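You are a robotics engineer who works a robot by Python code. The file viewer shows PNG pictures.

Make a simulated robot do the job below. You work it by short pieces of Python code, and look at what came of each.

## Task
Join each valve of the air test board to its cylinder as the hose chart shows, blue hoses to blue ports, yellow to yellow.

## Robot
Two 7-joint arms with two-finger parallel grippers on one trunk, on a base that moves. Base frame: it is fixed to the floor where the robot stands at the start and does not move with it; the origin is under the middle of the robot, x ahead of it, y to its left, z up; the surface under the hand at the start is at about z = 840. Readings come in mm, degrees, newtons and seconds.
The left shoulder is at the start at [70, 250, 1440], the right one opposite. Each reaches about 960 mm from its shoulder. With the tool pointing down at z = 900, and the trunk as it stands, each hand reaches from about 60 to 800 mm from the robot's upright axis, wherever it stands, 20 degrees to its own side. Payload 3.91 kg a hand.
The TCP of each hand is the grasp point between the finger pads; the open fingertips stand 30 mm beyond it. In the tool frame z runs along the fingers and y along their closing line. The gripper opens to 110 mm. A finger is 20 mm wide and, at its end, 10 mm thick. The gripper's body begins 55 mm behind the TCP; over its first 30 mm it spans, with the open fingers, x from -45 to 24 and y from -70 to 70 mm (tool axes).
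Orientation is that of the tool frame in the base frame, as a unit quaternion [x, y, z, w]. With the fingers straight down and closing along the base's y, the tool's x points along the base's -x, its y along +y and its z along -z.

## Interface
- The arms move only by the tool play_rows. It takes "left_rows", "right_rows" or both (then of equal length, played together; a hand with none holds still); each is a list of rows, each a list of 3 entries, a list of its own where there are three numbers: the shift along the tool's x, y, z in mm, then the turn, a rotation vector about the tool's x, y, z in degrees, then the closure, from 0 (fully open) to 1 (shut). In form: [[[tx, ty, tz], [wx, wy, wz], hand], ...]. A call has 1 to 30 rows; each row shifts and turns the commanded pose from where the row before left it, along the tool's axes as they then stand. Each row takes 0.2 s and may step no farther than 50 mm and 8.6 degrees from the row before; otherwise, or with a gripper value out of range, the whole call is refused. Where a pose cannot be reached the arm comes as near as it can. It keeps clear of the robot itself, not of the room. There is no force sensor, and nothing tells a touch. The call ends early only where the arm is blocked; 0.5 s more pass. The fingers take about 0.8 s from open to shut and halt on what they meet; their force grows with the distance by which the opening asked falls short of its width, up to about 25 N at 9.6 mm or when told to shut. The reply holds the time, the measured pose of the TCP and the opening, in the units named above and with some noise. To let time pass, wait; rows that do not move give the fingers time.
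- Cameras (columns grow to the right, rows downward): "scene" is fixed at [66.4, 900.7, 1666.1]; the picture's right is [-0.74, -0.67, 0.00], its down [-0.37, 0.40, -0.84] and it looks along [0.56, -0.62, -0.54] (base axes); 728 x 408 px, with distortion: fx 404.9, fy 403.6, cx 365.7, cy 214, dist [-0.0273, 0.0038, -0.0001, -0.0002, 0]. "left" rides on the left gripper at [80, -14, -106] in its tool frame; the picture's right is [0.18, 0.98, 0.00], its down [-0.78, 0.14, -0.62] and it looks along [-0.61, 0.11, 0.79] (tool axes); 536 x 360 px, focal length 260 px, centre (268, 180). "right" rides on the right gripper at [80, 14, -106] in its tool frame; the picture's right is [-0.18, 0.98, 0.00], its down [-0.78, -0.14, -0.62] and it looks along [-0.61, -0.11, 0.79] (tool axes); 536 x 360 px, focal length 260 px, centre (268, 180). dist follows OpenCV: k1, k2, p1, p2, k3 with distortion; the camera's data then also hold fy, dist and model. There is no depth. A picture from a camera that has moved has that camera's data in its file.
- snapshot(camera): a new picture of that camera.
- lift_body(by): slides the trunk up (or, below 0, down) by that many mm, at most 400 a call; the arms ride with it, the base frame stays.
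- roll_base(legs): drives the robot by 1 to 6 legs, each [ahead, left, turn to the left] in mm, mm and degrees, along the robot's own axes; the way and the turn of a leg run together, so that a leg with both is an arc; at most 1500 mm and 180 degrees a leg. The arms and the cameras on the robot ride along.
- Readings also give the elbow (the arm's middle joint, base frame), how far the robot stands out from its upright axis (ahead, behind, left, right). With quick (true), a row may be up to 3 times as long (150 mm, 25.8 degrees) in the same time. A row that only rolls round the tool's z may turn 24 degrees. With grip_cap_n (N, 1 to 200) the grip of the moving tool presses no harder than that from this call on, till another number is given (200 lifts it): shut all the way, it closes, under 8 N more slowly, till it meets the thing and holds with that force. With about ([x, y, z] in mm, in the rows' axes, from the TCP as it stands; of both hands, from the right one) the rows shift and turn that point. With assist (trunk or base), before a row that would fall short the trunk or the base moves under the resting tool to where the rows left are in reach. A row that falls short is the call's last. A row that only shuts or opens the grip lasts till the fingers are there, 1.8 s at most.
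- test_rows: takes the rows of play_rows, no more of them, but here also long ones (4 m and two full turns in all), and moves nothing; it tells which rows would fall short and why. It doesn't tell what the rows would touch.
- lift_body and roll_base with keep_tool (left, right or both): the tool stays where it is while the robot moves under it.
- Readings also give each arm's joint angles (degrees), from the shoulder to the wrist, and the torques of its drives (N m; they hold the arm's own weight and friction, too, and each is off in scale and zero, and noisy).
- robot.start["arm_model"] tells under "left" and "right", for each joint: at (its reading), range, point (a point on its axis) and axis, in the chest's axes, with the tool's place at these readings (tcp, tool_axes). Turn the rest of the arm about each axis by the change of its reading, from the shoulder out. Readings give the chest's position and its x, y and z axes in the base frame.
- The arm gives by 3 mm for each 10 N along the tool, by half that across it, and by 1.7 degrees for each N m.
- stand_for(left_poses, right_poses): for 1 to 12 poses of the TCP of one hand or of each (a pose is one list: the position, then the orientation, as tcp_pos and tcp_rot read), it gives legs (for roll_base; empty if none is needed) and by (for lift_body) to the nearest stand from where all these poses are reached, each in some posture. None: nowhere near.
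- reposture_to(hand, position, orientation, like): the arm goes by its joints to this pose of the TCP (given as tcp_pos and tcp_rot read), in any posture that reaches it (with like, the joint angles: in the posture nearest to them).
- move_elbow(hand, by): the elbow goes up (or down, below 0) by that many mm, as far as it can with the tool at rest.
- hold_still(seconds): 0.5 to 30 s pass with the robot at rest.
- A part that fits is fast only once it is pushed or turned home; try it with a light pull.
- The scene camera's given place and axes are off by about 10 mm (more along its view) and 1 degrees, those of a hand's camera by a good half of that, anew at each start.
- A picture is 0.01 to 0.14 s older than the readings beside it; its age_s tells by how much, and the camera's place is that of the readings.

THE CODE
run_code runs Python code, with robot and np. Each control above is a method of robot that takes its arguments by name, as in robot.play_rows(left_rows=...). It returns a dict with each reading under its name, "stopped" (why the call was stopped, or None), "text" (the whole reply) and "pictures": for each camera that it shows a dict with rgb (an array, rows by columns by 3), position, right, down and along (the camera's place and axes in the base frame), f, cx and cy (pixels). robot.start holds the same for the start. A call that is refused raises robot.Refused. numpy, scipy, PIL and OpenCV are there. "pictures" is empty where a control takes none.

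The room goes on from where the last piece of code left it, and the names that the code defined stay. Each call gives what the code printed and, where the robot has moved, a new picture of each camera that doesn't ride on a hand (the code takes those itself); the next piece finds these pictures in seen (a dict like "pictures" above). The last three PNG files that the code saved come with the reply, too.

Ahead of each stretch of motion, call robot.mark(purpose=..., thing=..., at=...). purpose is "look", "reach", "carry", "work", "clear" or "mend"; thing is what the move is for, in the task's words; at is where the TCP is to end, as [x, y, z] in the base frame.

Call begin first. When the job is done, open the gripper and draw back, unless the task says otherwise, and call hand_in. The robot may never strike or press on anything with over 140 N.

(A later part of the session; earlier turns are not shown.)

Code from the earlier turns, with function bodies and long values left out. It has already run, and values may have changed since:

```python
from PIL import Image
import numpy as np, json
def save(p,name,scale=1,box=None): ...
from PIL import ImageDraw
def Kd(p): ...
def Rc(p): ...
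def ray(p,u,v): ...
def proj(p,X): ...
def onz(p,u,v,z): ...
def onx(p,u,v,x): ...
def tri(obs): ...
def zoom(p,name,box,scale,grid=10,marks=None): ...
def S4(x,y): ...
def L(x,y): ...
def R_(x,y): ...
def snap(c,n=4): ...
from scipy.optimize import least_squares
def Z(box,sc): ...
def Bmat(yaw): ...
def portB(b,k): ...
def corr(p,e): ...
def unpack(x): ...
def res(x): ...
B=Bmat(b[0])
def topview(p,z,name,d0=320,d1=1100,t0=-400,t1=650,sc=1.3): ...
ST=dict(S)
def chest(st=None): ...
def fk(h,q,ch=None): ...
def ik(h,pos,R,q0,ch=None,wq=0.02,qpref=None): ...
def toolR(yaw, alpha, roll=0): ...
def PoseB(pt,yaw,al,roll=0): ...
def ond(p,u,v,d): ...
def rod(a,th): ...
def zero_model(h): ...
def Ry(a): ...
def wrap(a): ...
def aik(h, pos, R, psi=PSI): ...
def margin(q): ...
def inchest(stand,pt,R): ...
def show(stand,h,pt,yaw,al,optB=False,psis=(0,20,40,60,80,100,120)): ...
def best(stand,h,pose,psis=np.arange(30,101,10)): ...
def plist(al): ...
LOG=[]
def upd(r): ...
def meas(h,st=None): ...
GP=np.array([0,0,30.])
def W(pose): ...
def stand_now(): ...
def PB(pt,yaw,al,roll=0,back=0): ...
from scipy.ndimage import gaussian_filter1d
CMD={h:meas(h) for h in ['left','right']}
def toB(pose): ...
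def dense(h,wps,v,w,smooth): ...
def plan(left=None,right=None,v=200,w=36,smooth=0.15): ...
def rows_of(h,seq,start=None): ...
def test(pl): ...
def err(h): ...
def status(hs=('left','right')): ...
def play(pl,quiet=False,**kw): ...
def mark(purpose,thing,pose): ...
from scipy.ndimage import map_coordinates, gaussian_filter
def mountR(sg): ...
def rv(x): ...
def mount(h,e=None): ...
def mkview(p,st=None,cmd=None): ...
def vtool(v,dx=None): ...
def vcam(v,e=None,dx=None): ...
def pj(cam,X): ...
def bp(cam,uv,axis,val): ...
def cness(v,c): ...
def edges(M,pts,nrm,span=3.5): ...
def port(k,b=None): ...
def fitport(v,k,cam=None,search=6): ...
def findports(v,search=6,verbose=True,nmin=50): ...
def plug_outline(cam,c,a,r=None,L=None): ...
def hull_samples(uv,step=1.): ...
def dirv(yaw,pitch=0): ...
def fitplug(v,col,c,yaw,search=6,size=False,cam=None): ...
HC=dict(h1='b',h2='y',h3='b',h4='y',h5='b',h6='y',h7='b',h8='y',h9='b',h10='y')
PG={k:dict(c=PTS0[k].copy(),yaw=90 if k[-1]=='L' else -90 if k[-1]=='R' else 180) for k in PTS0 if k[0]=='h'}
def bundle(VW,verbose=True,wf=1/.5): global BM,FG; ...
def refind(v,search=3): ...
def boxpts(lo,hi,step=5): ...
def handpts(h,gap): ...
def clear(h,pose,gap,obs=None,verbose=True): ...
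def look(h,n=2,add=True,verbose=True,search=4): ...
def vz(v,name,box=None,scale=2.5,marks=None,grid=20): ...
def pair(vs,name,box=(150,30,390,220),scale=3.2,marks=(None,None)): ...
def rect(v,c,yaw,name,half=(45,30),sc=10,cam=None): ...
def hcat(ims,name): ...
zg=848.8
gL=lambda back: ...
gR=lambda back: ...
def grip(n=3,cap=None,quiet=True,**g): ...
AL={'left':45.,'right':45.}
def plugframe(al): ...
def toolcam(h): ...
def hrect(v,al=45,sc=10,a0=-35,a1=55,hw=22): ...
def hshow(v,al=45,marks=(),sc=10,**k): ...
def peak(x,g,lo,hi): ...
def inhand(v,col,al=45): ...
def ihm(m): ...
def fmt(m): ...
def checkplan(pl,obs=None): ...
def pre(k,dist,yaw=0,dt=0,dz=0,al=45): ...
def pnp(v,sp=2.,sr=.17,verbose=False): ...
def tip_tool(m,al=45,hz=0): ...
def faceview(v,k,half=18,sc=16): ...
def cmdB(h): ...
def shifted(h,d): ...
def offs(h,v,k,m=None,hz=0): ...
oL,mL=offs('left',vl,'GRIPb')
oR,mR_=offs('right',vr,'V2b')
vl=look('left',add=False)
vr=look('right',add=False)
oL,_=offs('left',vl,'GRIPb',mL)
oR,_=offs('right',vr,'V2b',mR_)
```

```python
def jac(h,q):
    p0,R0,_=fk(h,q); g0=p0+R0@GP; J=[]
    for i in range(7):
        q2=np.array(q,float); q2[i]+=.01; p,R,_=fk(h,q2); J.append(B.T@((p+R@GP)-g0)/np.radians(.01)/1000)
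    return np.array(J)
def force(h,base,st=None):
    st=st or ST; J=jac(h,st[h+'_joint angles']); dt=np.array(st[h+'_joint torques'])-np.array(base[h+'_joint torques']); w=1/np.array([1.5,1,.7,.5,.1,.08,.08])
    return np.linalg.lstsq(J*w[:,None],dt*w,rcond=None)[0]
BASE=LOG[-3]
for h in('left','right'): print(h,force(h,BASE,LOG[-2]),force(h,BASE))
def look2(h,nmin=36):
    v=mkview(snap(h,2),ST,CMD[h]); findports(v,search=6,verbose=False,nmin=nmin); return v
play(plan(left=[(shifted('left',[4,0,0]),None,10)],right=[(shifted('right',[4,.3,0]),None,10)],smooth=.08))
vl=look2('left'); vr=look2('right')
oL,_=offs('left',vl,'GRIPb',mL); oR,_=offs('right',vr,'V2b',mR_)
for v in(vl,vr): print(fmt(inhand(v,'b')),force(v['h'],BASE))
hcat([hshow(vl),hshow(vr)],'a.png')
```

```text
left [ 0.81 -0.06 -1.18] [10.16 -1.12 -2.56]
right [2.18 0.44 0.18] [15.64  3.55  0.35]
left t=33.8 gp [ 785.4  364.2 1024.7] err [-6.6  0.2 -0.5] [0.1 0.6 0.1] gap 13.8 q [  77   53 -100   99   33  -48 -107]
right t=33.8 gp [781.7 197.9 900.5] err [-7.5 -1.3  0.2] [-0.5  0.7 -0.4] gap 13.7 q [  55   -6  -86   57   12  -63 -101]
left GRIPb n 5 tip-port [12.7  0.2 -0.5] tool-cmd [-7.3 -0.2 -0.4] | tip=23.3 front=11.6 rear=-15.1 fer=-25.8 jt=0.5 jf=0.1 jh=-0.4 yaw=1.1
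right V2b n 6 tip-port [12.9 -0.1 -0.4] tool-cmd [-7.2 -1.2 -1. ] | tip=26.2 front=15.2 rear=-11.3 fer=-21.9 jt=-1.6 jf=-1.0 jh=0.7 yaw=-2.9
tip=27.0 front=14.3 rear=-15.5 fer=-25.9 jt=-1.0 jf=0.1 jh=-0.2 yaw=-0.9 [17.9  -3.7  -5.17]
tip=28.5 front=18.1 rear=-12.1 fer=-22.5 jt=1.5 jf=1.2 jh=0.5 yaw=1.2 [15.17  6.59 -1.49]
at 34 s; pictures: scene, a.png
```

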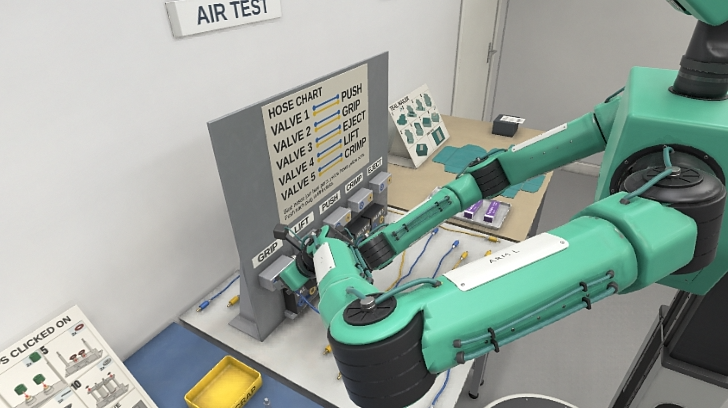

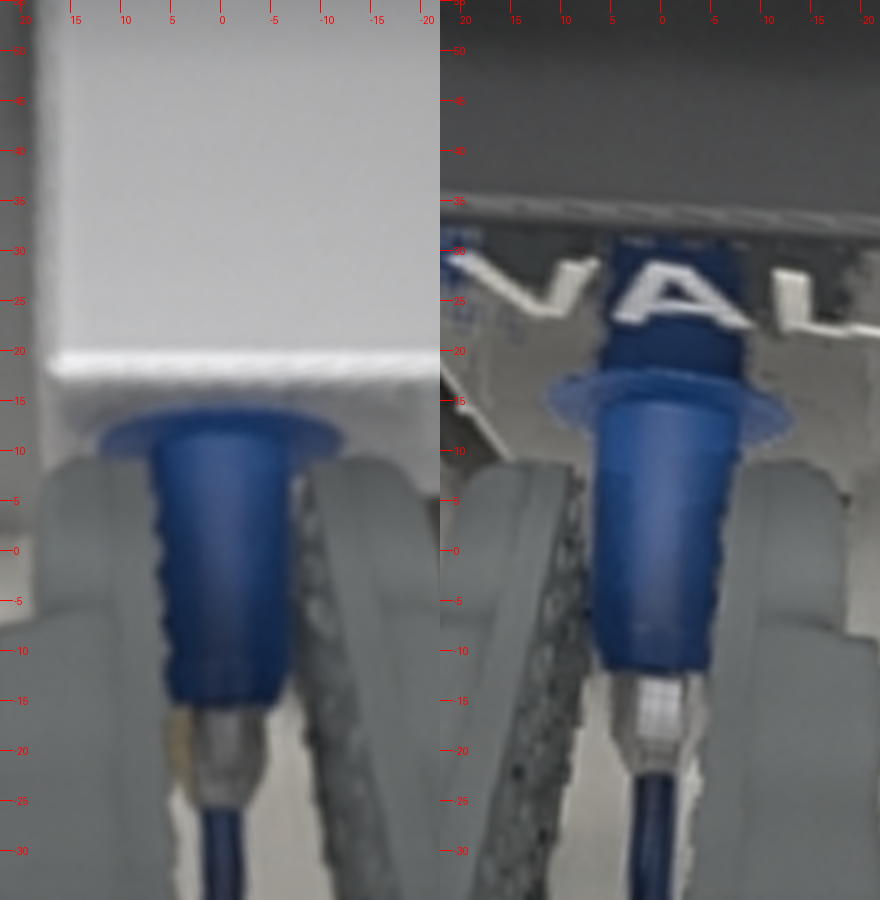

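```python
play(plan(left=[(shifted('left',[2.5,0,0]),None,10)],right=[(shifted('right',[2.5,0,0]),None,10)],smooth=.06))
vl=look2('left'); vr=look2('right')
oL,_=offs('left',vl,'GRIPb',mL); oR,_=offs('right',vr,'V2b',mR_)
for v in(vl,vr): print(force(v['h'],BASE))
i1=[hshow(vl,a1=35),hshow(vr,a1=35)]
dl=(vtool(vl)[0]-cmdB('left')[0])[0]; dr=(vtool(vr)[0]-cmdB('right')[0])[0]; print(dl,dr)
mark('work','light pull on the blue plugs',pre('V2b',15))
play(plan(left=[(shifted('left',[dl+1-3.,0,0]),None,20)],right=[(shifted('right',[dr+1-3.,0,0]),None,20)],smooth=.08))
vl=look2('left'); vr=look2('right')
oL,_=offs('left',vl,'GRIPb',mL); oR,_=offs('right',vr,'V2b',mR_)
for v in(vl,vr): print(fmt(inhand(v,'b')),force(v['h'],BASE))
hcat(i1+[hshow(vl,a1=35),hshow(vr,a1=35)],'a.png')
```

```text
left t=34.8 gp [ 787.9  364.2 1024.7] err [-9.   0.2 -0.5] [0.1 0.7 0.1] gap 13.8 q [  77   53 -101   99   34  -48 -108]
right t=34.8 gp [784.2 197.9 900.5] err [-8.5 -0.5 -0.2] [-0.3  0.8 -0.4] gap 13.9 q [  55   -7  -86   56   12  -62 -102]
left GRIPb n 5 tip-port [12.7  0.2 -0.8] tool-cmd [-9.7 -0.1 -0.6] | tip=23.3 front=11.6 rear=-15.1 fer=-25.8 jt=0.5 jf=0.1 jh=-0.4 yaw=1.1
right V2b n 6 tip-port [14.   0.   0.1] tool-cmd [-8.6 -1.  -0.5] | tip=26.2 front=15.2 rear=-11.3 fer=-21.9 jt=-1.6 jf=-1.0 jh=0.7 yaw=-2.9
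[17.98 -3.18 -3.72]
[17.07  5.88 -0.19]
-9.676768338431202 -8.615901844420478
left t=36.0 gp [ 776.2  364.2 1024.7] err [ 2.3  0.5 -1. ] [-0.1 -0.  -0.2] gap 13.8 q [  76   54 -100  100   32  -48 -106]
right t=36.0 gp [773.6 197.9 900.5] err [ 1.2 -0.8 -0.4] [-0.1 -0.1 -0.2] gap 13.8 q [  55   -6  -86   59   11  -63 -100]
left GRIPb n 5 tip-port [12.8  0.2 -0.5] tool-cmd [ 1.8  0.1 -0.9] | tip=23.3 front=11.6 rear=-15.1 fer=-25.8 jt=0.5 jf=0.1 jh=-0.4 yaw=1.1
right V2b n 6 tip-port [14.  -0.2  1. ] tool-cmd [ 1.8 -1.3 -0.1] | tip=26.2 front=15.2 rear=-11.3 fer=-21.9 jt=-1.6 jf=-1.0 jh=0.7 yaw=-2.9
tip=30.0 front=14.5 rear=-15.4 fer=-25.9 jt=1.4 jf=-0.0 jh=-0.2 yaw=1.8 [-3.04 -0.32 -1.02]
tip=27.4 front=16.7 rear=-13.1 fer=-23.5 jt=-1.0 jf=0.1 jh=0.7 yaw=-2.0 [-1.33 -0.46 -2.08]
at 36 s; pictures: scene, a.png
```

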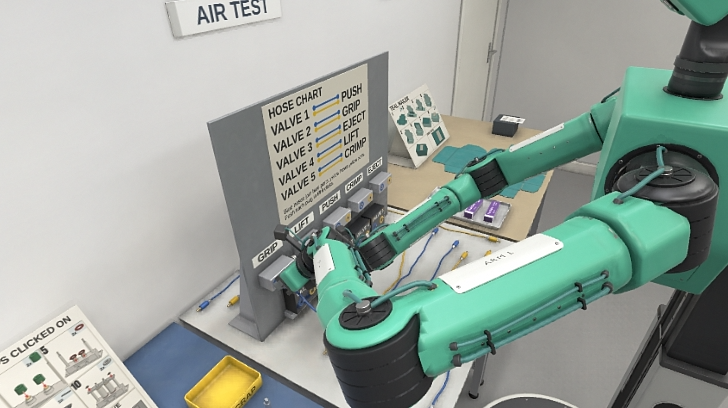

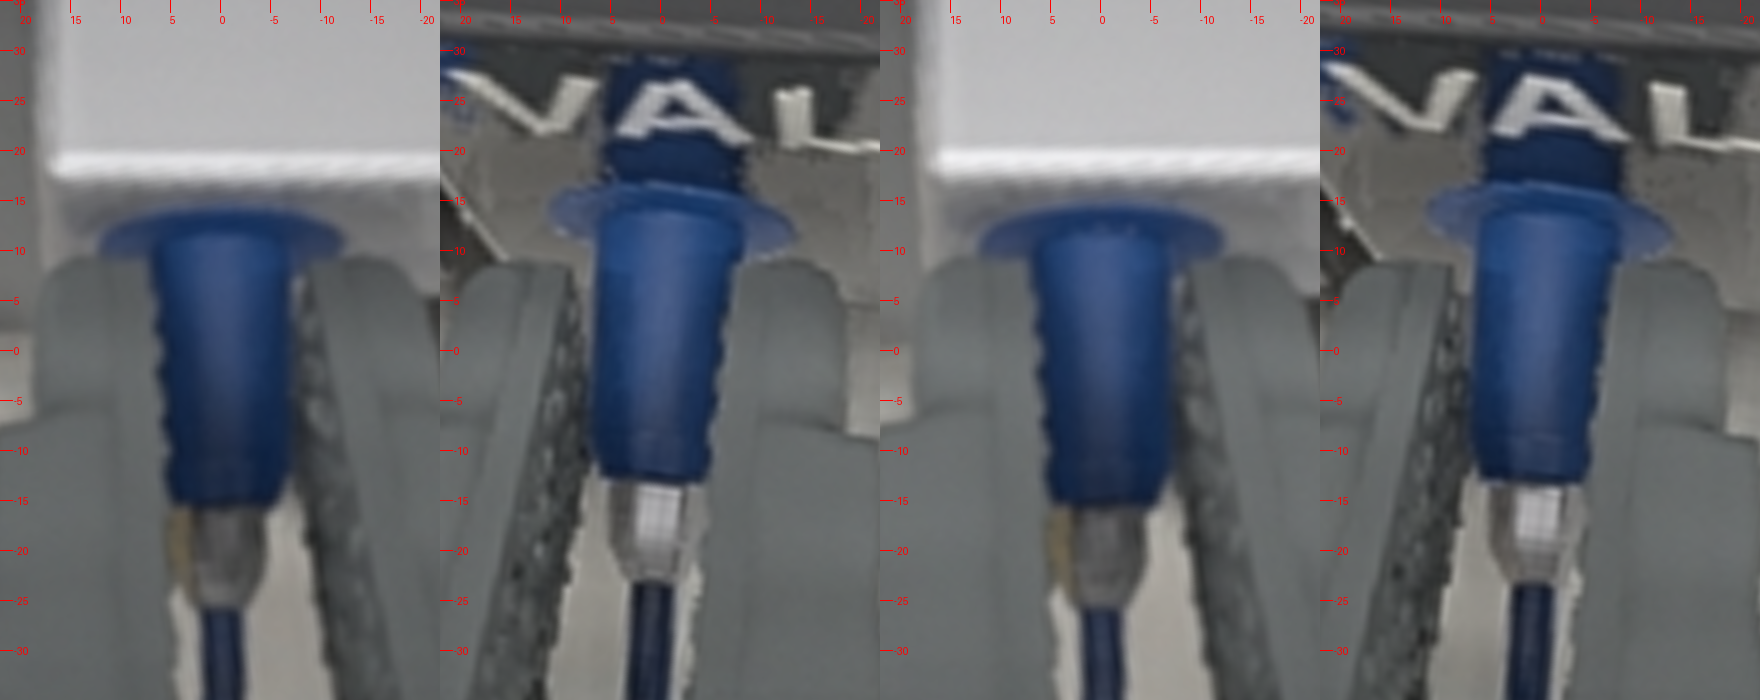

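```python
play(plan(left=[(shifted('left',[-2,0,0]),None,10)],right=[(shifted('right',[-2,0,0]),None,10)],smooth=.06))
vl=look2('left'); vr=look2('right')
oL,_=offs('left',vl,'GRIPb',mL); oR,_=offs('right',vr,'V2b',mR_)
for v in(vl,vr): print(fmt(inhand(v,'b')),force(v['h'],BASE))
hcat([hshow(vl,a1=35),hshow(vr,a1=35)],'a.png')
```

```text
left t=36.8 gp [ 774.2  364.2 1024.7] err [4.3 0.2 0.1] [-0.1 -0.3 -0.2] gap 13.8 q [  76   54 -100  101   31  -48 -106]
right t=36.8 gp [771.6 197.9 900.5] err [ 3.  -1.  -0.5] [-0.1 -0.2 -0.2] gap 13.6 q [  55   -6  -86   59   10  -63 -100]
left GRIPb n 5 tip-port [12.6  0.3 -0.3] tool-cmd [ 3.5  0.2 -1. ] | tip=23.3 front=11.6 rear=-15.1 fer=-25.8 jt=0.5 jf=0.1 jh=-0.4 yaw=1.1
right V2b n 6 tip-port [13.8 -0.4  1. ] tool-cmd [ 3.6 -1.5 -0.2] | tip=26.2 front=15.2 rear=-11.3 fer=-21.9 jt=-1.6 jf=-1.0 jh=0.7 yaw=-2.9
tip=26.8 front=14.7 rear=-15.4 fer=-25.8 jt=0.9 jf=-0.0 jh=-0.2 yaw=1.3 [-6.28 -0.23 -2.21]
tip=27.6 front=16.9 rear=-13.0 fer=-23.4 jt=2.0 jf=1.4 jh=0.6 yaw=1.5 [-3.9   0.71 -2.48]
at 37 s; pictures: scene, a.png
```

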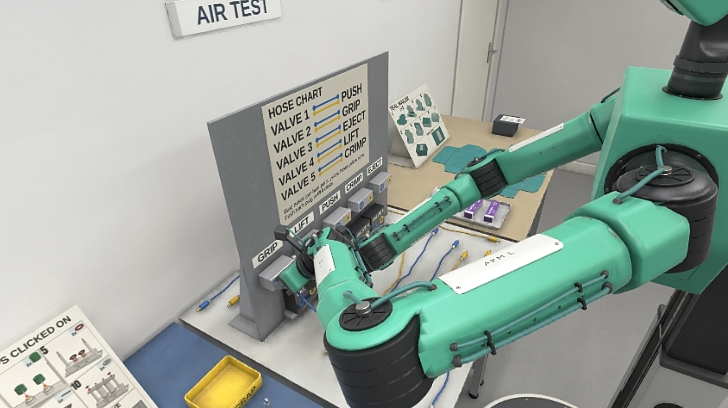

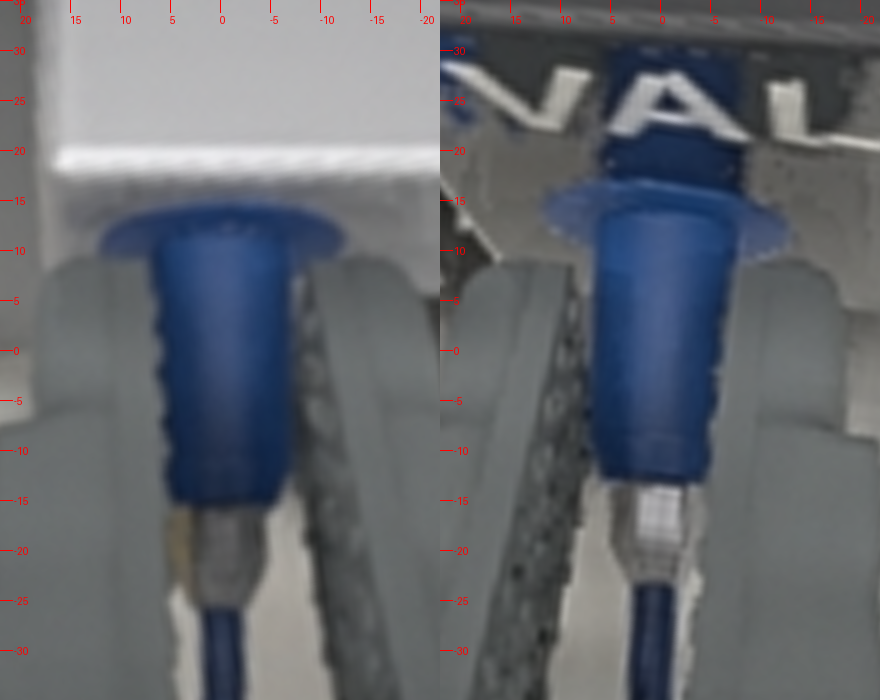

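```python
def gpB(h): p,R=cmdB(h); return p+R@GP
mark('clear','blue hose at VALVE 2 and GRIP',shifted('right',[-45,0,55]))
pl=plan(left=[(shifted('left',[-45,0,55]),36),(PB([640,345,1075],35,48),40)],right=[(shifted('right',[-45,0,55]),36),(PB([675,10,985],-35,45),40),(PB([712,-210,zg],-80,45,back=90),40)])
for h in pl: pl[h]=[(*CMD[h],24),(*CMD[h],34),(*CMD[h],36)]+[(p,R,max(g,36)) for p,R,g in pl[h]]
checkplan(pl)
play(pl)
vl=look('left',add=False); vr=look('right',add=False); vs=mkview(snap('scene',2))
vz(vl,'l.png');vz(vr,'r.png');vz(vs,'s.png',(230,150,520,408),4.5)
```

```text
left clear ((6.7, 'finger', 'GRIP'), 0)
right clear ((7.6, 'finger', 'valves'), 2)
hands apart 75 4
19 rows: every row is in reach
left t=41.4 gp [ 640.  345. 1075.] err [1.1 1.3 0.5] [-0.1  0.1 -0.1] gap 39.3 q [ 76  52 -96 122  34 -94 -71]
right t=41.4 gp [ 700.9 -147.3  912.4] err [ 1.3 -2.3 -0.6] [0.  0.2 0.1] gap 39.3 q [  46   13  -64   72    8 -115  -58]
V1b:sh[-0.7 -0. ] r12.7 n61; V1y:sh[-0.8 -0.2] r12.9 n62; V2b:sh[-0.6 -0.4] r12.4 n59; V2y:sh[-0.7 -0.3] r12.7 n59; V3b:sh[-0.9 -0.6] r12.4 n58; V4b:sh[-0.9 -0.6] r12.9 n51; GRIPb:sh[-0.8 -0.1] r12.1 n57; GRIPy:sh[-1.  -0.1] r12.1 n72; LIFTb:sh[-1.1 -0.3] r12.1 n72; LIFTy:sh[-1.2 -0.5] r12.1 n72; 
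V5b:sh[-0.1  0.5] r12.7 n72; V5y:sh[0.2 0.2] r12.7 n72;
at 41 s; pictures: scene, l.png, r.png, s.png
```

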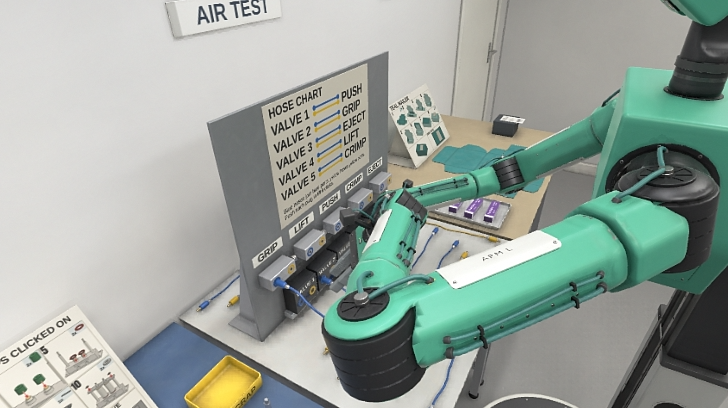

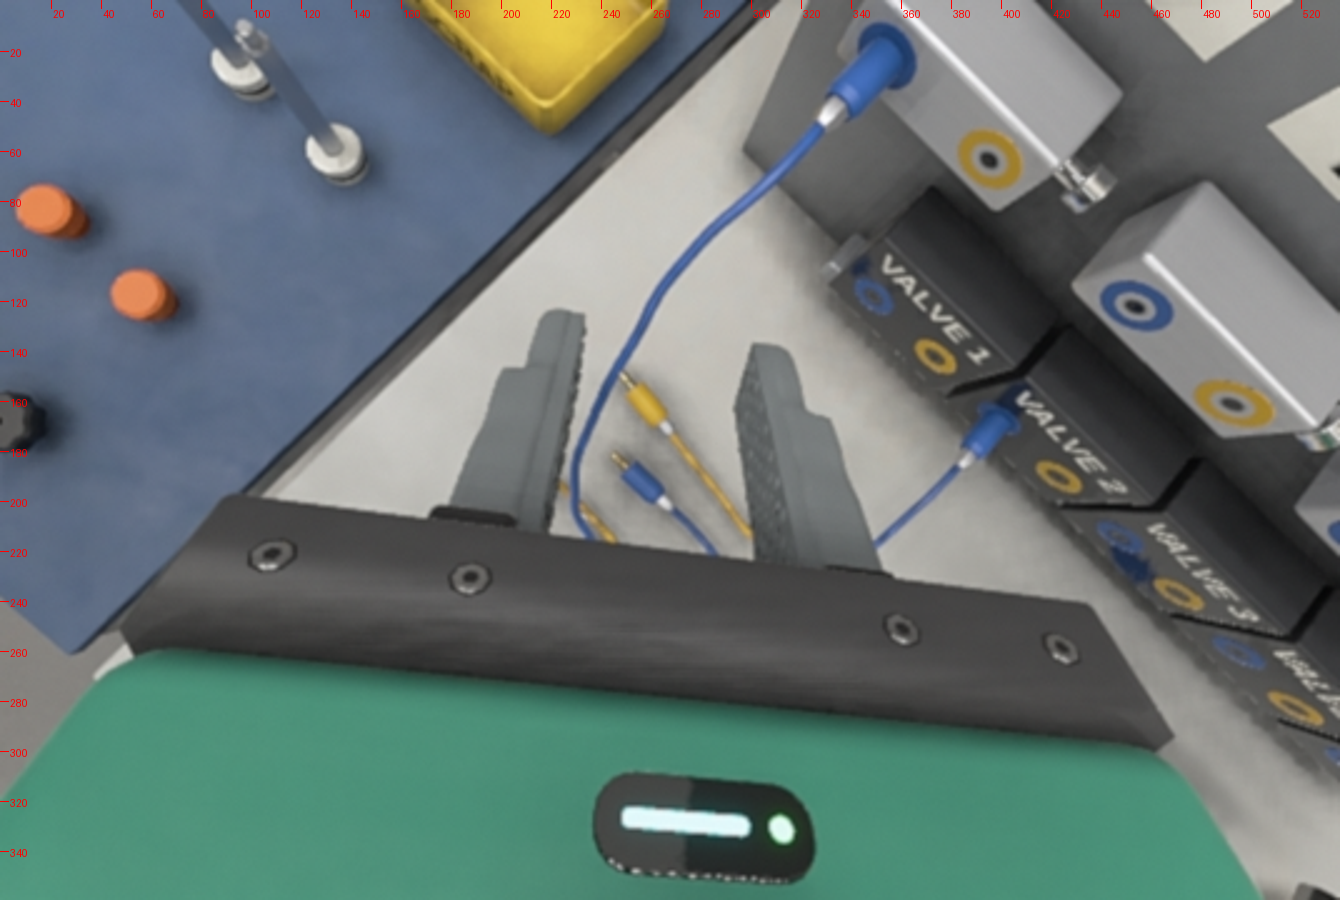

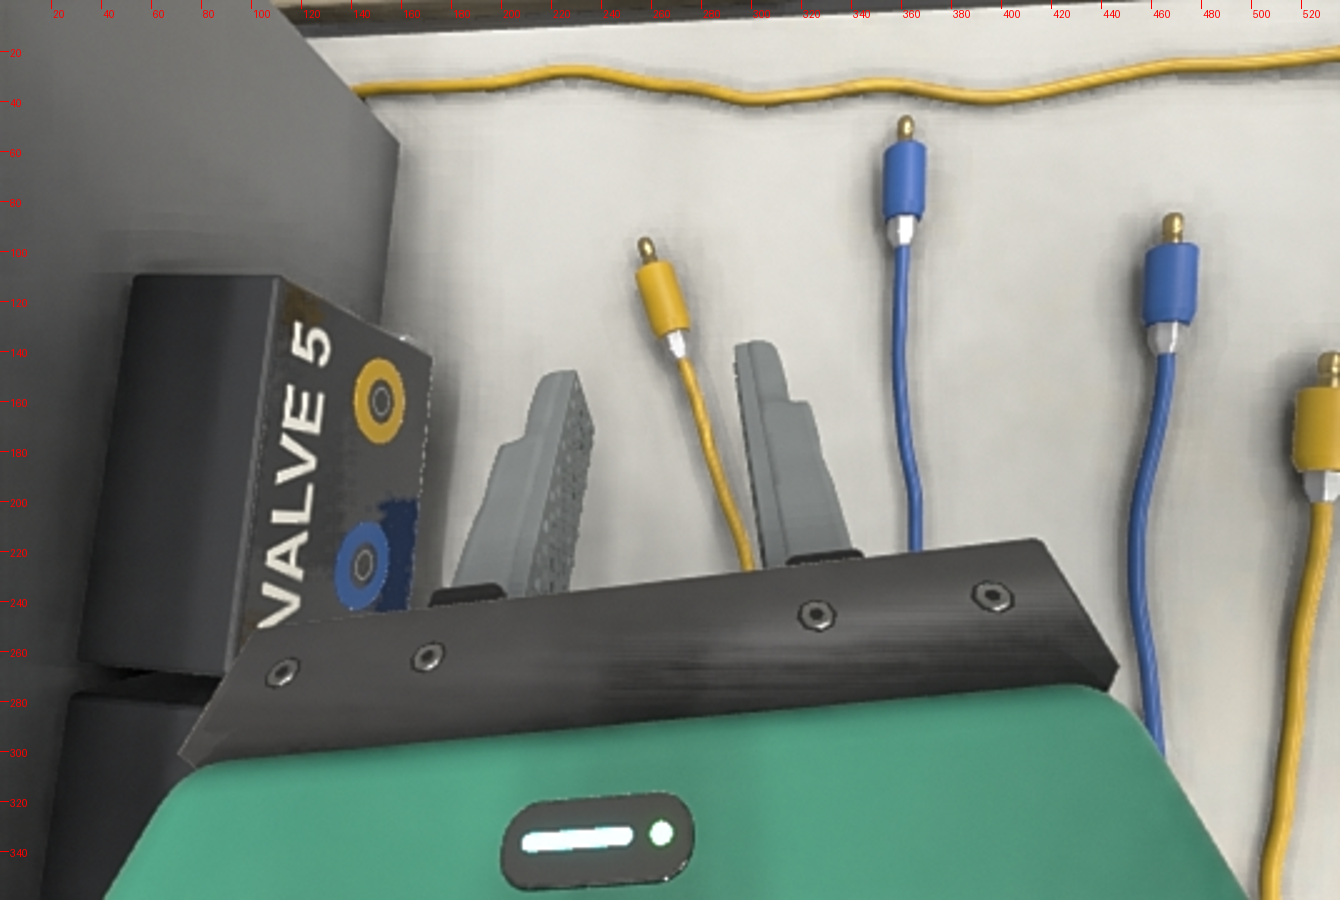

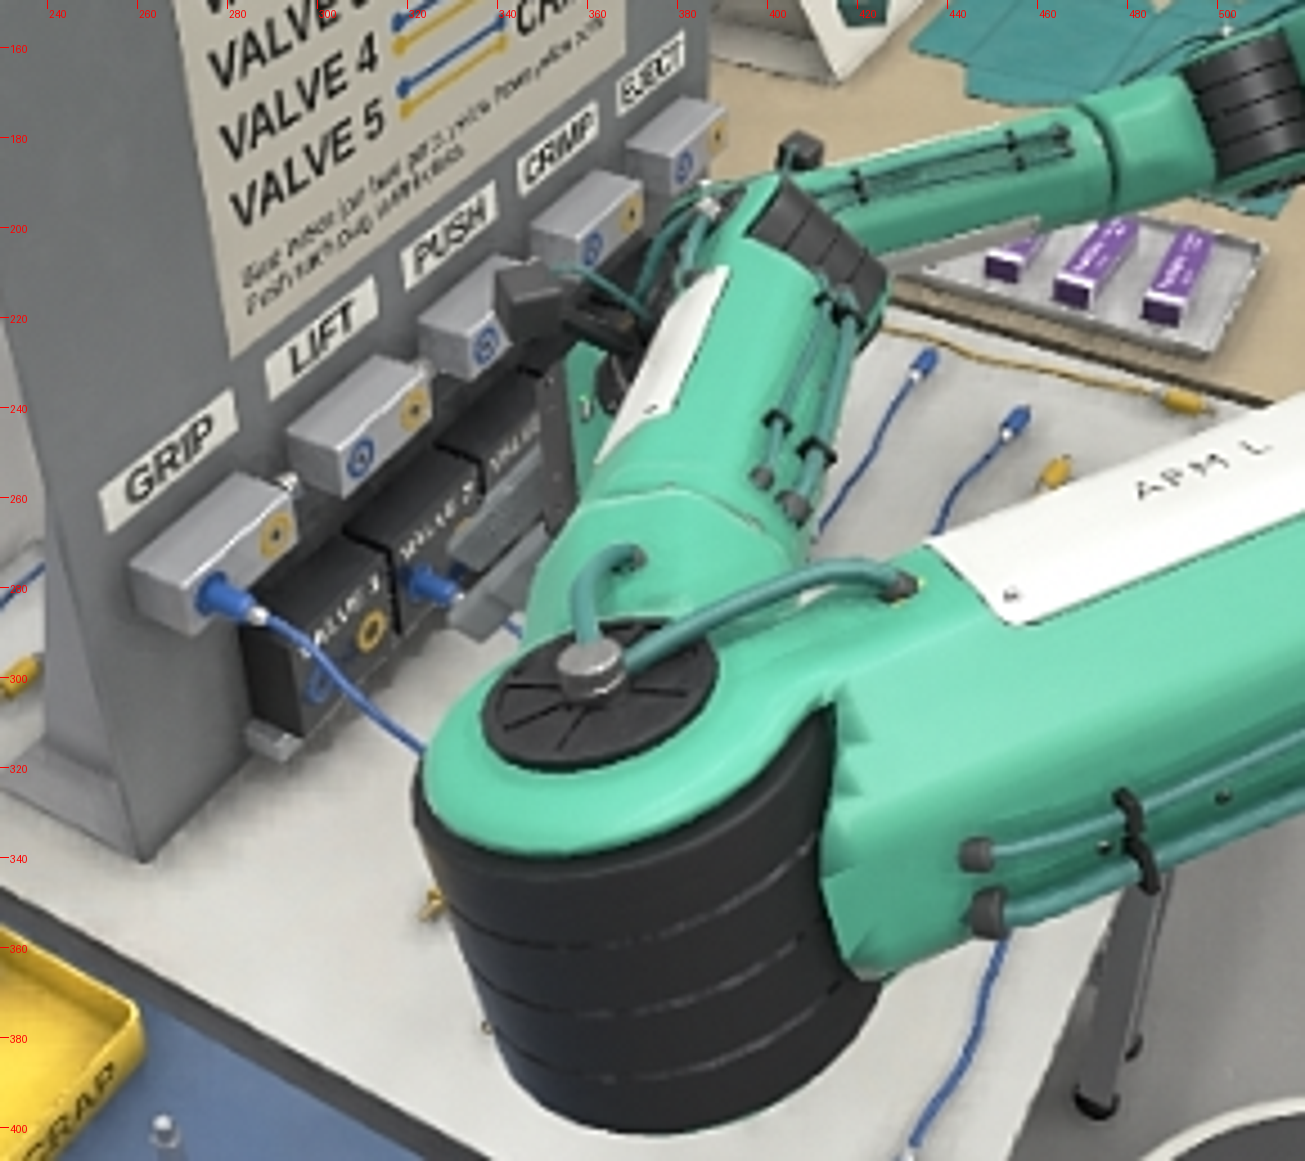

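```python
from scipy.optimize import minimize
def rodshape(kv,kc,Lg=130.,L=512.,N=26,X0=None,ends=None):
    a,b_=(port(kv),port(kc)) if ends is None else ends; n=np.array([-1.,0,0]); A_=a+n*36; B_=b_+n*36; ds=L/N
    if X0 is None:
        s=np.linspace(0,1,N+1)[:,None]; k=330; X0=(1-s)**3*A_+3*s*(1-s)**2*(A_+n*k*.85)+3*s*s*(1-s)*(B_+n*k*.85)+s**3*B_
    def f(x):
        X=np.r_[[A_-n*ds/2,A_],x.reshape(-1,3),[B_,B_-n*ds/2]]; e=np.diff(X,axis=0); ln=np.linalg.norm(e,axis=1); t=e/ln[:,None]; dt=np.diff(t,axis=0); wt=np.ones(len(dt)); wt[[0,-1]]=2**.5
        z=X[2:-2,2]; return np.r_[(dt*wt[:,None]).ravel()/np.sqrt(ds),(ln[1:-1]-ds)*.1,np.sqrt(2*ds*np.clip(z-700,1,None)/Lg**3),np.clip(844.5-z,0,None)*.05]
    s=least_squares(f,X0[1:-1].ravel(),max_nfev=300); return np.r_[[A_],s.x.reshape(-1,3),[B_]]
pnp(vl); pnp(vr)
def draw(v,curves,name,box=None,scale=2.5):
    vz(v,name,box,scale); im=Image.open(name); d=ImageDraw.Draw(im); box=box or (0,0); cam=vcam(v)
    for X,c in curves:
        X=np.asarray(X); X=X[((X-cam[0])@cam[1])[:,2]>15]
        for x,y in (pj(cam,X)-np.array(box[:2])+.5)*scale: d.ellipse([x-2,y-2,x+2,y+2],fill=c)
    im.save(name)
import time; t0=time.time()
RS={lg_:rodshape('V2b','GRIPb',lg_) for lg_ in(90,120,160)}; print(time.time()-t0)
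cv_=list(zip(RS.values(),['red','lime','cyan']))
draw(vl,cv_,'l.png'); draw(vs,cv_,'s.png',(230,220,430,408),6)
print(np.round(RS[120][::2]))
```

```text
0.49549102783203125
[[ 752.  197.  899.]
 [ 714.  198.  892.]
 [ 678.  203.  877.]
 [ 645.  217.  860.]
 [ 617.  241.  847.]
 [ 596.  274.  845.]
 [ 586.  310.  856.]
 [ 590.  342.  879.]
 [ 604.  362.  909.]
 [ 625.  372.  941.]
 [ 651.  374.  970.]
 [ 680.  371.  996.]
 [ 714.  367. 1016.]
 [ 752.  365. 1024.]]
at 41 s; pictures: l.png, s.png
```

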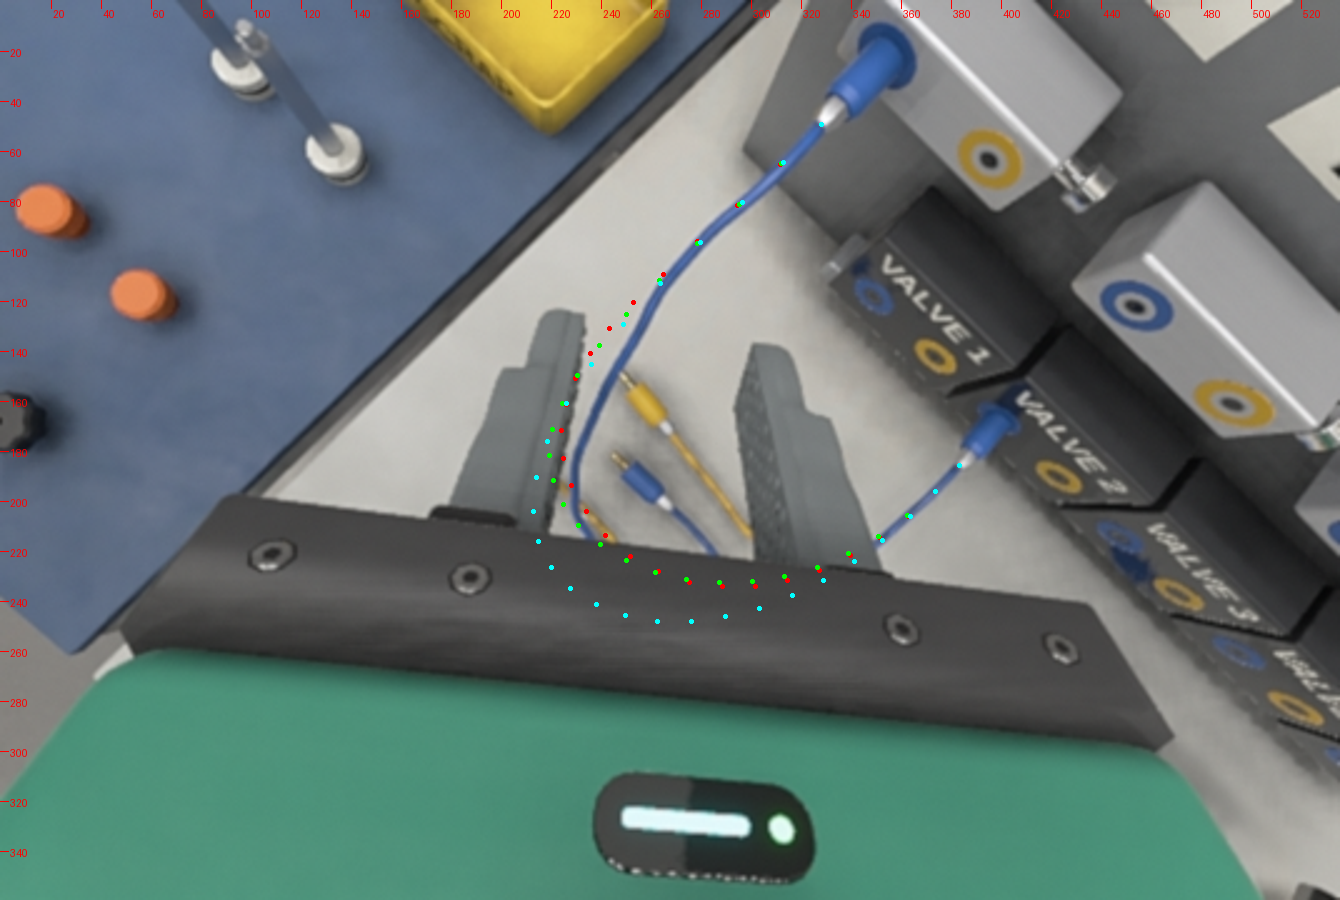

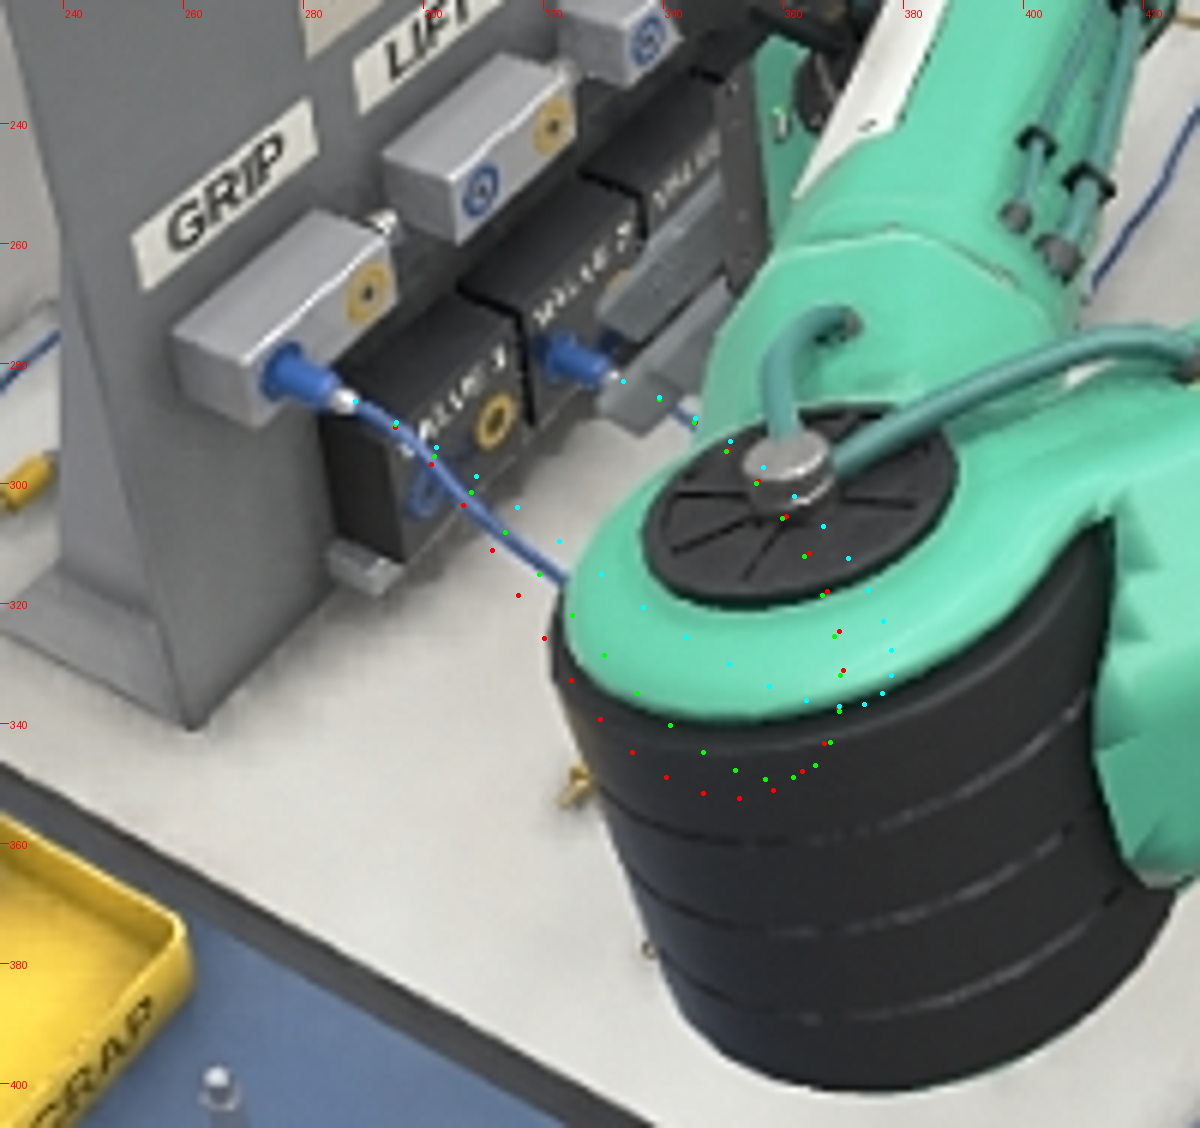

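```python
JOB=dict(A=('V1b','PUSHb'),B=('V1y','PUSHy'),C=('V2b','GRIPb'),D=('V2y','GRIPy'),E=('V3b','EJECTb'),F=('V3y','EJECTy'),G=('V4b','LIFTb'),H=('V4y','LIFTy'),I=('V5b','CRIMPb'),J=('V5y','CRIMPy'))
def densify(X,k=4): s=np.arange(len(X)); ss=np.linspace(0,len(X)-1,(len(X)-1)*k+1); return np.stack([np.interp(ss,s,X[:,i]) for i in range(3)],-1)
LOOP={n:densify(rodshape(*JOB[n],122)) for n in JOB}
def sdbox(X,lo,hi): d=np.maximum(np.array(lo)-X,X-np.array(hi)); return np.linalg.norm(np.clip(d,0,None),axis=1)+np.minimum(d.max(1),0)
def handsd(h,pose,gap,Xw):
    X=(Xw-pose[0])@pose[1]; g=gap/2; Xa=X.copy(); Xa[:,1]=np.abs(Xa[:,1]); mp,mR=mount(h)
    D={'finger':np.minimum(sdbox(Xa,[-10,g,-2],[10,g+10,30]),sdbox(Xa,[-12,g,-55],[12,g+16,-2])),'body':sdbox(X,[-45,-52,-100],[24,52,-55]),'cam':np.minimum(sdbox((X-mp)@mR,[-16,-16,-28],[16,16,4]),sdbox(X,[30,-15,-128],[85,15,-112]))}
    r=np.hypot(X[:,0],X[:,1]); rad=np.interp(-X[:,2],[100,135,160,190,240],[36,42,50,55,50]); D['wrist']=np.maximum(r-rad,np.maximum(X[:,2]+100,-240-X[:,2]))
    k=min(D,key=lambda k:D[k].min()); return round(float(D[k].min()-2.5)),k
print('valve conflicts')
for n,(kv,kc) in JOB.items():
    for k in (kv,kc):
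        out=[(m,)+min(handsd('right',pre(k,d),14,LOOP[m]) for d in(12,30,48)) for m in JOB if m!=n]
        print(n,k,[o for o in out if o[1]<8])
for k,y in(('h2L',95),('h3L',92),('h4L',88),('h5L',88)):
    out=[(m,)+min(handsd('left',PB(PG[k]['c'],y,45,back=b_),34,LOOP[m]) for b_ in(0,30,60,90)) for m in JOB]; print(k,[o for o in out if o[1]<12])
for k,y in(('h2R',-75),('h3R',-90),('h4R',-95),('h5R',-94)):
    out=[(m,)+min(handsd('right',PB(PG[k]['c'],y,45,back=b_),34,LOOP[m]) for b_ in(0,30,60,90)) for m in JOB]; print(k,[o for o in out if o[1]<12])
for v in(vl,vr):
    for k in PG:
        if k[:2]=='h1' and k!='h10L': continue
        f=fitplug(v,HC[k[:-1]],PG[k]['c'],PG[k]['yaw'],search=12)
        if f and f['q']>.5: print(k,np.round(f['c'],1),round(f['yaw']),round(f['q'],2))
im=Image.new('RGB',(1500,900),'white'); d=ImageDraw.Draw(im)
for n,X in LOOP.items():
    col='blue' if JOB[n][0][-1]=='b' else 'orange'; P2=[((450-x[1])*2,(800-x[0])*2) for x in X]; d.line(P2,fill=col,width=3); d.text(P2[0],n+'v',fill='black'); d.text((P2[-1][0],P2[-1][1]-15),n+'c',fill='red')
for k in PG: x=PG[k]['c']; d.text(((450-x[1])*2,(800-x[0])*2),k,fill='green')
im.save('a.png')
```

```text
valve conflicts
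A V1b [('D', -18, 'body'), ('G', 5, 'body')]
A PUSHb []
B V1y [('G', -24, 'body')]
B PUSHy []
C V2b [('G', -23, 'body'), ('H', -24, 'body')]
C GRIPb []
D V2y [('A', -11, 'body'), ('H', -24, 'body')]
D GRIPy []
E V3b [('A', -21, 'body'), ('B', -10, 'body')]
E EJECTb []
F V3y [('A', -1, 'body'), ('B', -22, 'body'), ('I', -5, 'body')]
F EJECTy []
G V4b [('B', -3, 'body'), ('I', -25, 'wrist'), ('J', -3, 'body')]
G LIFTb []
H V4y [('I', -8, 'body'), ('J', -24, 'wrist')]
H LIFTy []
I V5b [('E', -19, 'body'), ('J', -8, 'body')]
I CRIMPb []
J V5y [('E', -24, 'body'), ('F', -17, 'body')]
J CRIMPy []
h2L [('A', -1, 'finger'), ('B', -6, 'body'), ('G', -34, 'wrist'), ('H', -43, 'wrist')]
h3L [('A', -1, 'finger'), ('B', 5, 'body'), ('D', 4, 'finger'), ('G', -22, 'body'), ('H', -22, 'wrist')]
h4L [('C', 7, 'finger'), ('D', -20, 'body'), ('G', -3, 'body')]
h5L []
h2R [('E', -13, 'body'), ('F', 5, 'cam'), ('I', -19, 'wrist'), ('J', -51, 'wrist')]
h3R [('E', -22, 'wrist'), ('F', -22, 'body'), ('J', -16, 'wrist')]
h4R [('J', 5, 'body')]
h5R [('F', 10, 'body'), ('J', -4, 'body')]
h2L [665.5 346.3 848.7] 88 0.92
h3L [629.4 316.5 848.7] 90 1.0
h3R [ 627.6 -241.1  848.7] -91 0.9
h5R [ 541.5 -203.1  848.7] -96 0.91
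at 41 s; pictures: a.png
```

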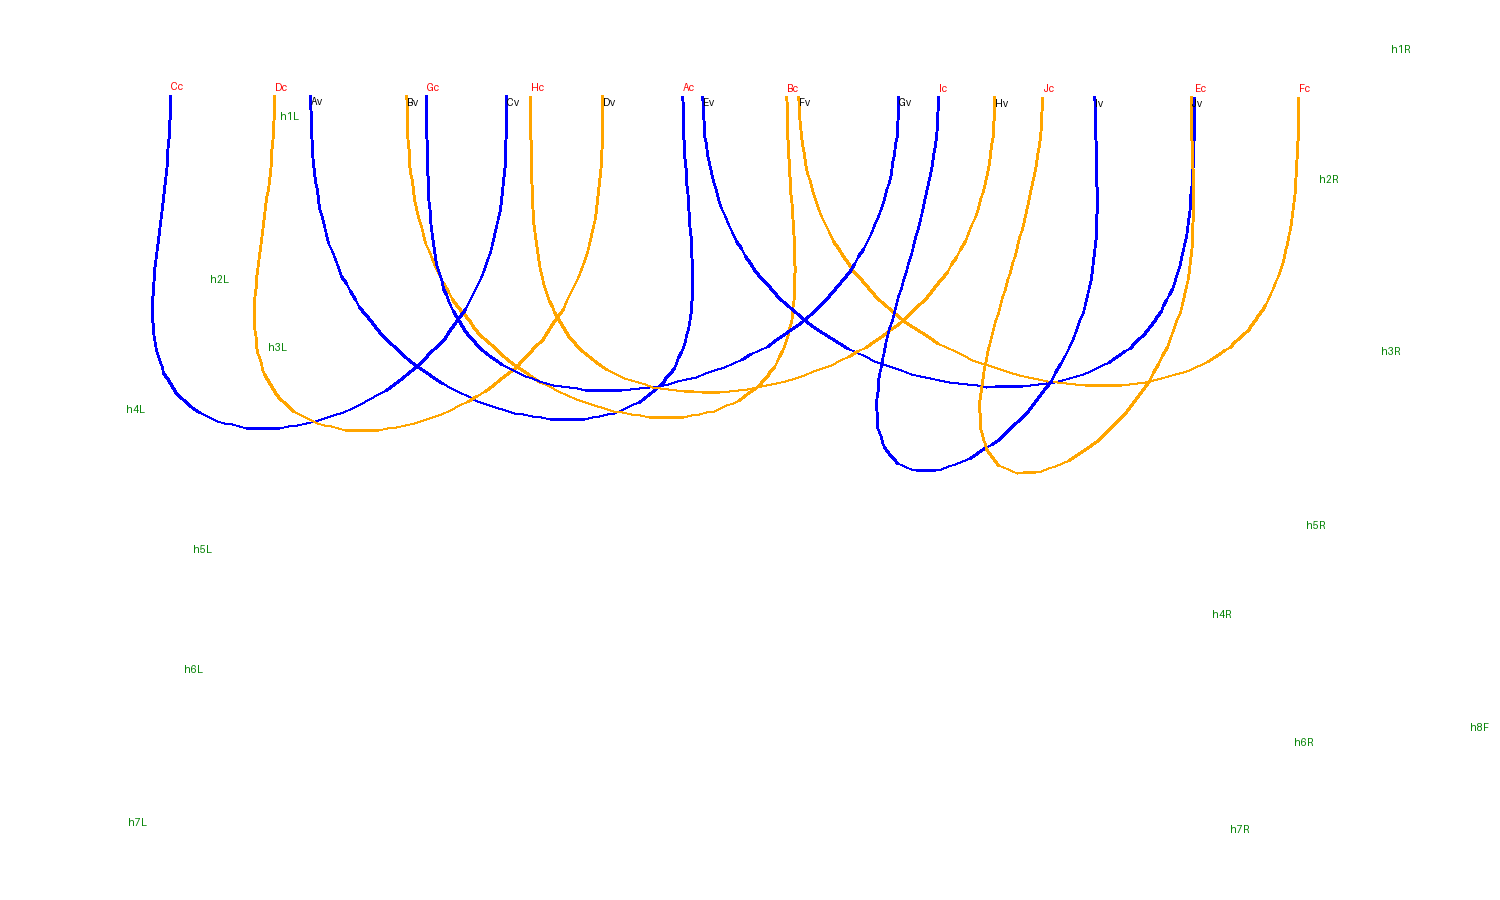

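```python
def findplug(v,col,c,yaws,search=10):
    fs=[fitplug(v,col,c,y,search=search) for y in yaws]; fs=[f for f in fs if f]
    return max(fs,key=lambda f:f['q']) if fs else None
def plugdir(v,col,f,cam=None):
    # direction from the brass tip and the hose root, on the table plane
    cam=cam or vcam(v); c=f['c']; yaw=f['yaw']
    for it in range(2):
        a=dirv(yaw); u=np.cross([0,0,1],a); js=np.arange(-9,9.01,.1); out=[]
        for s0,M in((20.5,cness(v,'y')),(-27,cness(v,col))):
            uv=pj(cam,c+(s0+np.linspace(-1.5,1.5,7))[:,None,None]*a+js[None,:,None]*u); pr=map_coordinates(M,[uv[...,1],uv[...,0]],order=1).mean(0)
            pr=gaussian_filter1d(pr,12); k=pr.argmax(); w=np.clip(pr-(pr.max()+np.percentile(pr,20))/2,0,None)*(np.abs(js-js[k])<4.5); out.append((w*js).sum()/w.sum())
        yaw+=np.degrees(np.arctan2(out[0]-out[1],47.5))
    return yaw
def locate(v,k,yaws=None,search=10):
    col=HC[k[:-1]]; f=findplug(v,col,PG[k]['c'],yaws or [PG[k]['yaw']+d for d in(0,-15,15)],search)
    if f is None: print(k,'not found'); return None
    y=plugdir(v,col,f); print(k,np.round(f['c'],1),'yaw %.1f / %.1f q %.2f'%(f['yaw'],y,f['q']),'moved',np.round(f['c']-PG[k]['c'],1)[:2]); PG[k]=dict(c=f['c'],yaw=y); return f
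PG['h2R']['yaw']=-70
locate(vl,'h2L'); locate(vr,'h2R')
DONE=['C']
def loopcheck(pl,names=None):
    names=DONE if names is None else names
    for h in pl:
        out=[]
        for n in names:
            ds=[handsd(h,toB(x[:2]),max(x[2],14),LOOP[n]) for x in pl[h]]; i=int(np.argmin([d[0] for d in ds]))
            if ds[i][0]<12: out.append((n,ds[i],i))
        print(h,'loops',out)
def gpose(k,back=0,al=45,dyaw=0,ax=0.):
    c=PG[k]['c']; y=PG[k]['yaw']; p=c+dirv(y)*ax; return PB([p[0],p[1],zg],y+dyaw,al,back=back)
pl=plan(left=[(PB([655,300,985],75,46),36),(gpose('h2L',60),34),(gpose('h2L',22),34)],right=[(gpose('h2R',22),34)],v=170)
checkplan(pl); loopcheck(pl)
```

```text
h2L [665.5 346.3 848.7] yaw 88.2 / 81.8 q 0.92 moved [2.2 1.5]
h2R [ 712.7 -196.2  848.7] yaw -69.2 / -69.5 q 0.89 moved [-0.9 13.5]
left clear ((78.6, 'body', 'valves'), 11)
right clear ((44.2, 'body', 'CRIMP'), 0)
hands apart 86 9
12 rows: every row is in reach
left loops []
right loops []
at 41 s; pictures: scene
```

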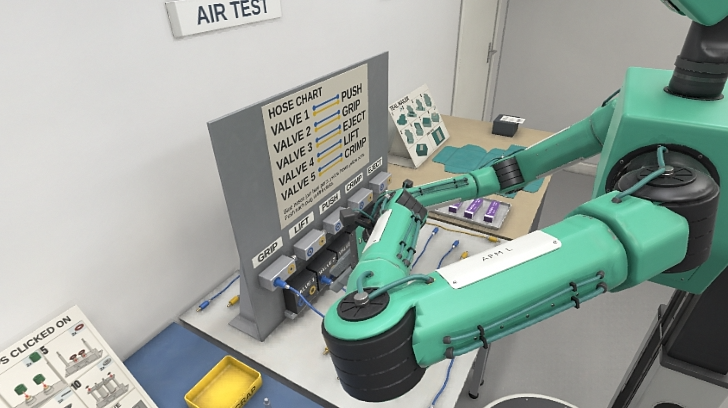

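```python
PG['h2L']['yaw']=88
pl=plan(left=[(PB([655,300,985],75,46),34),(gpose('h2L',60),30),(gpose('h2L',22),30)],right=[(gpose('h2R',22),30)],v=170)
mark('reach','both plugs of a yellow hose',gpose('h2L'))
play(pl)
vl=look2('left'); vr=look2('right')
locate(vl,'h2L'); locate(vr,'h2R'); pair([vl,vr],'a.png',box=(160,30,380,240),scale=3.3)
```

```text
left t=44.9 gp [664.9 330.7 864.4] err [0.9 0.7 0.5] [-0.1  0.1 -0.2] gap 30.5 q [  64   23 -102   74   47 -101  -31]
right t=44.9 gp [ 707.3 -181.6  864.4] err [ 0.3  1.1 -1.8] [-0.3  0.2 -0. ] gap 30.4 q [  43   18  -68   73    7 -104  -62]
h2L [664.9 347.2 848.7] yaw 83.4 / 82.4 q 0.89 moved [-0.5  0.9]
h2R [ 713.  -197.3  848.7] yaw -70.1 / -69.6 q 0.95 moved [ 0.3 -1.1]
at 45 s; pictures: scene, a.png
```

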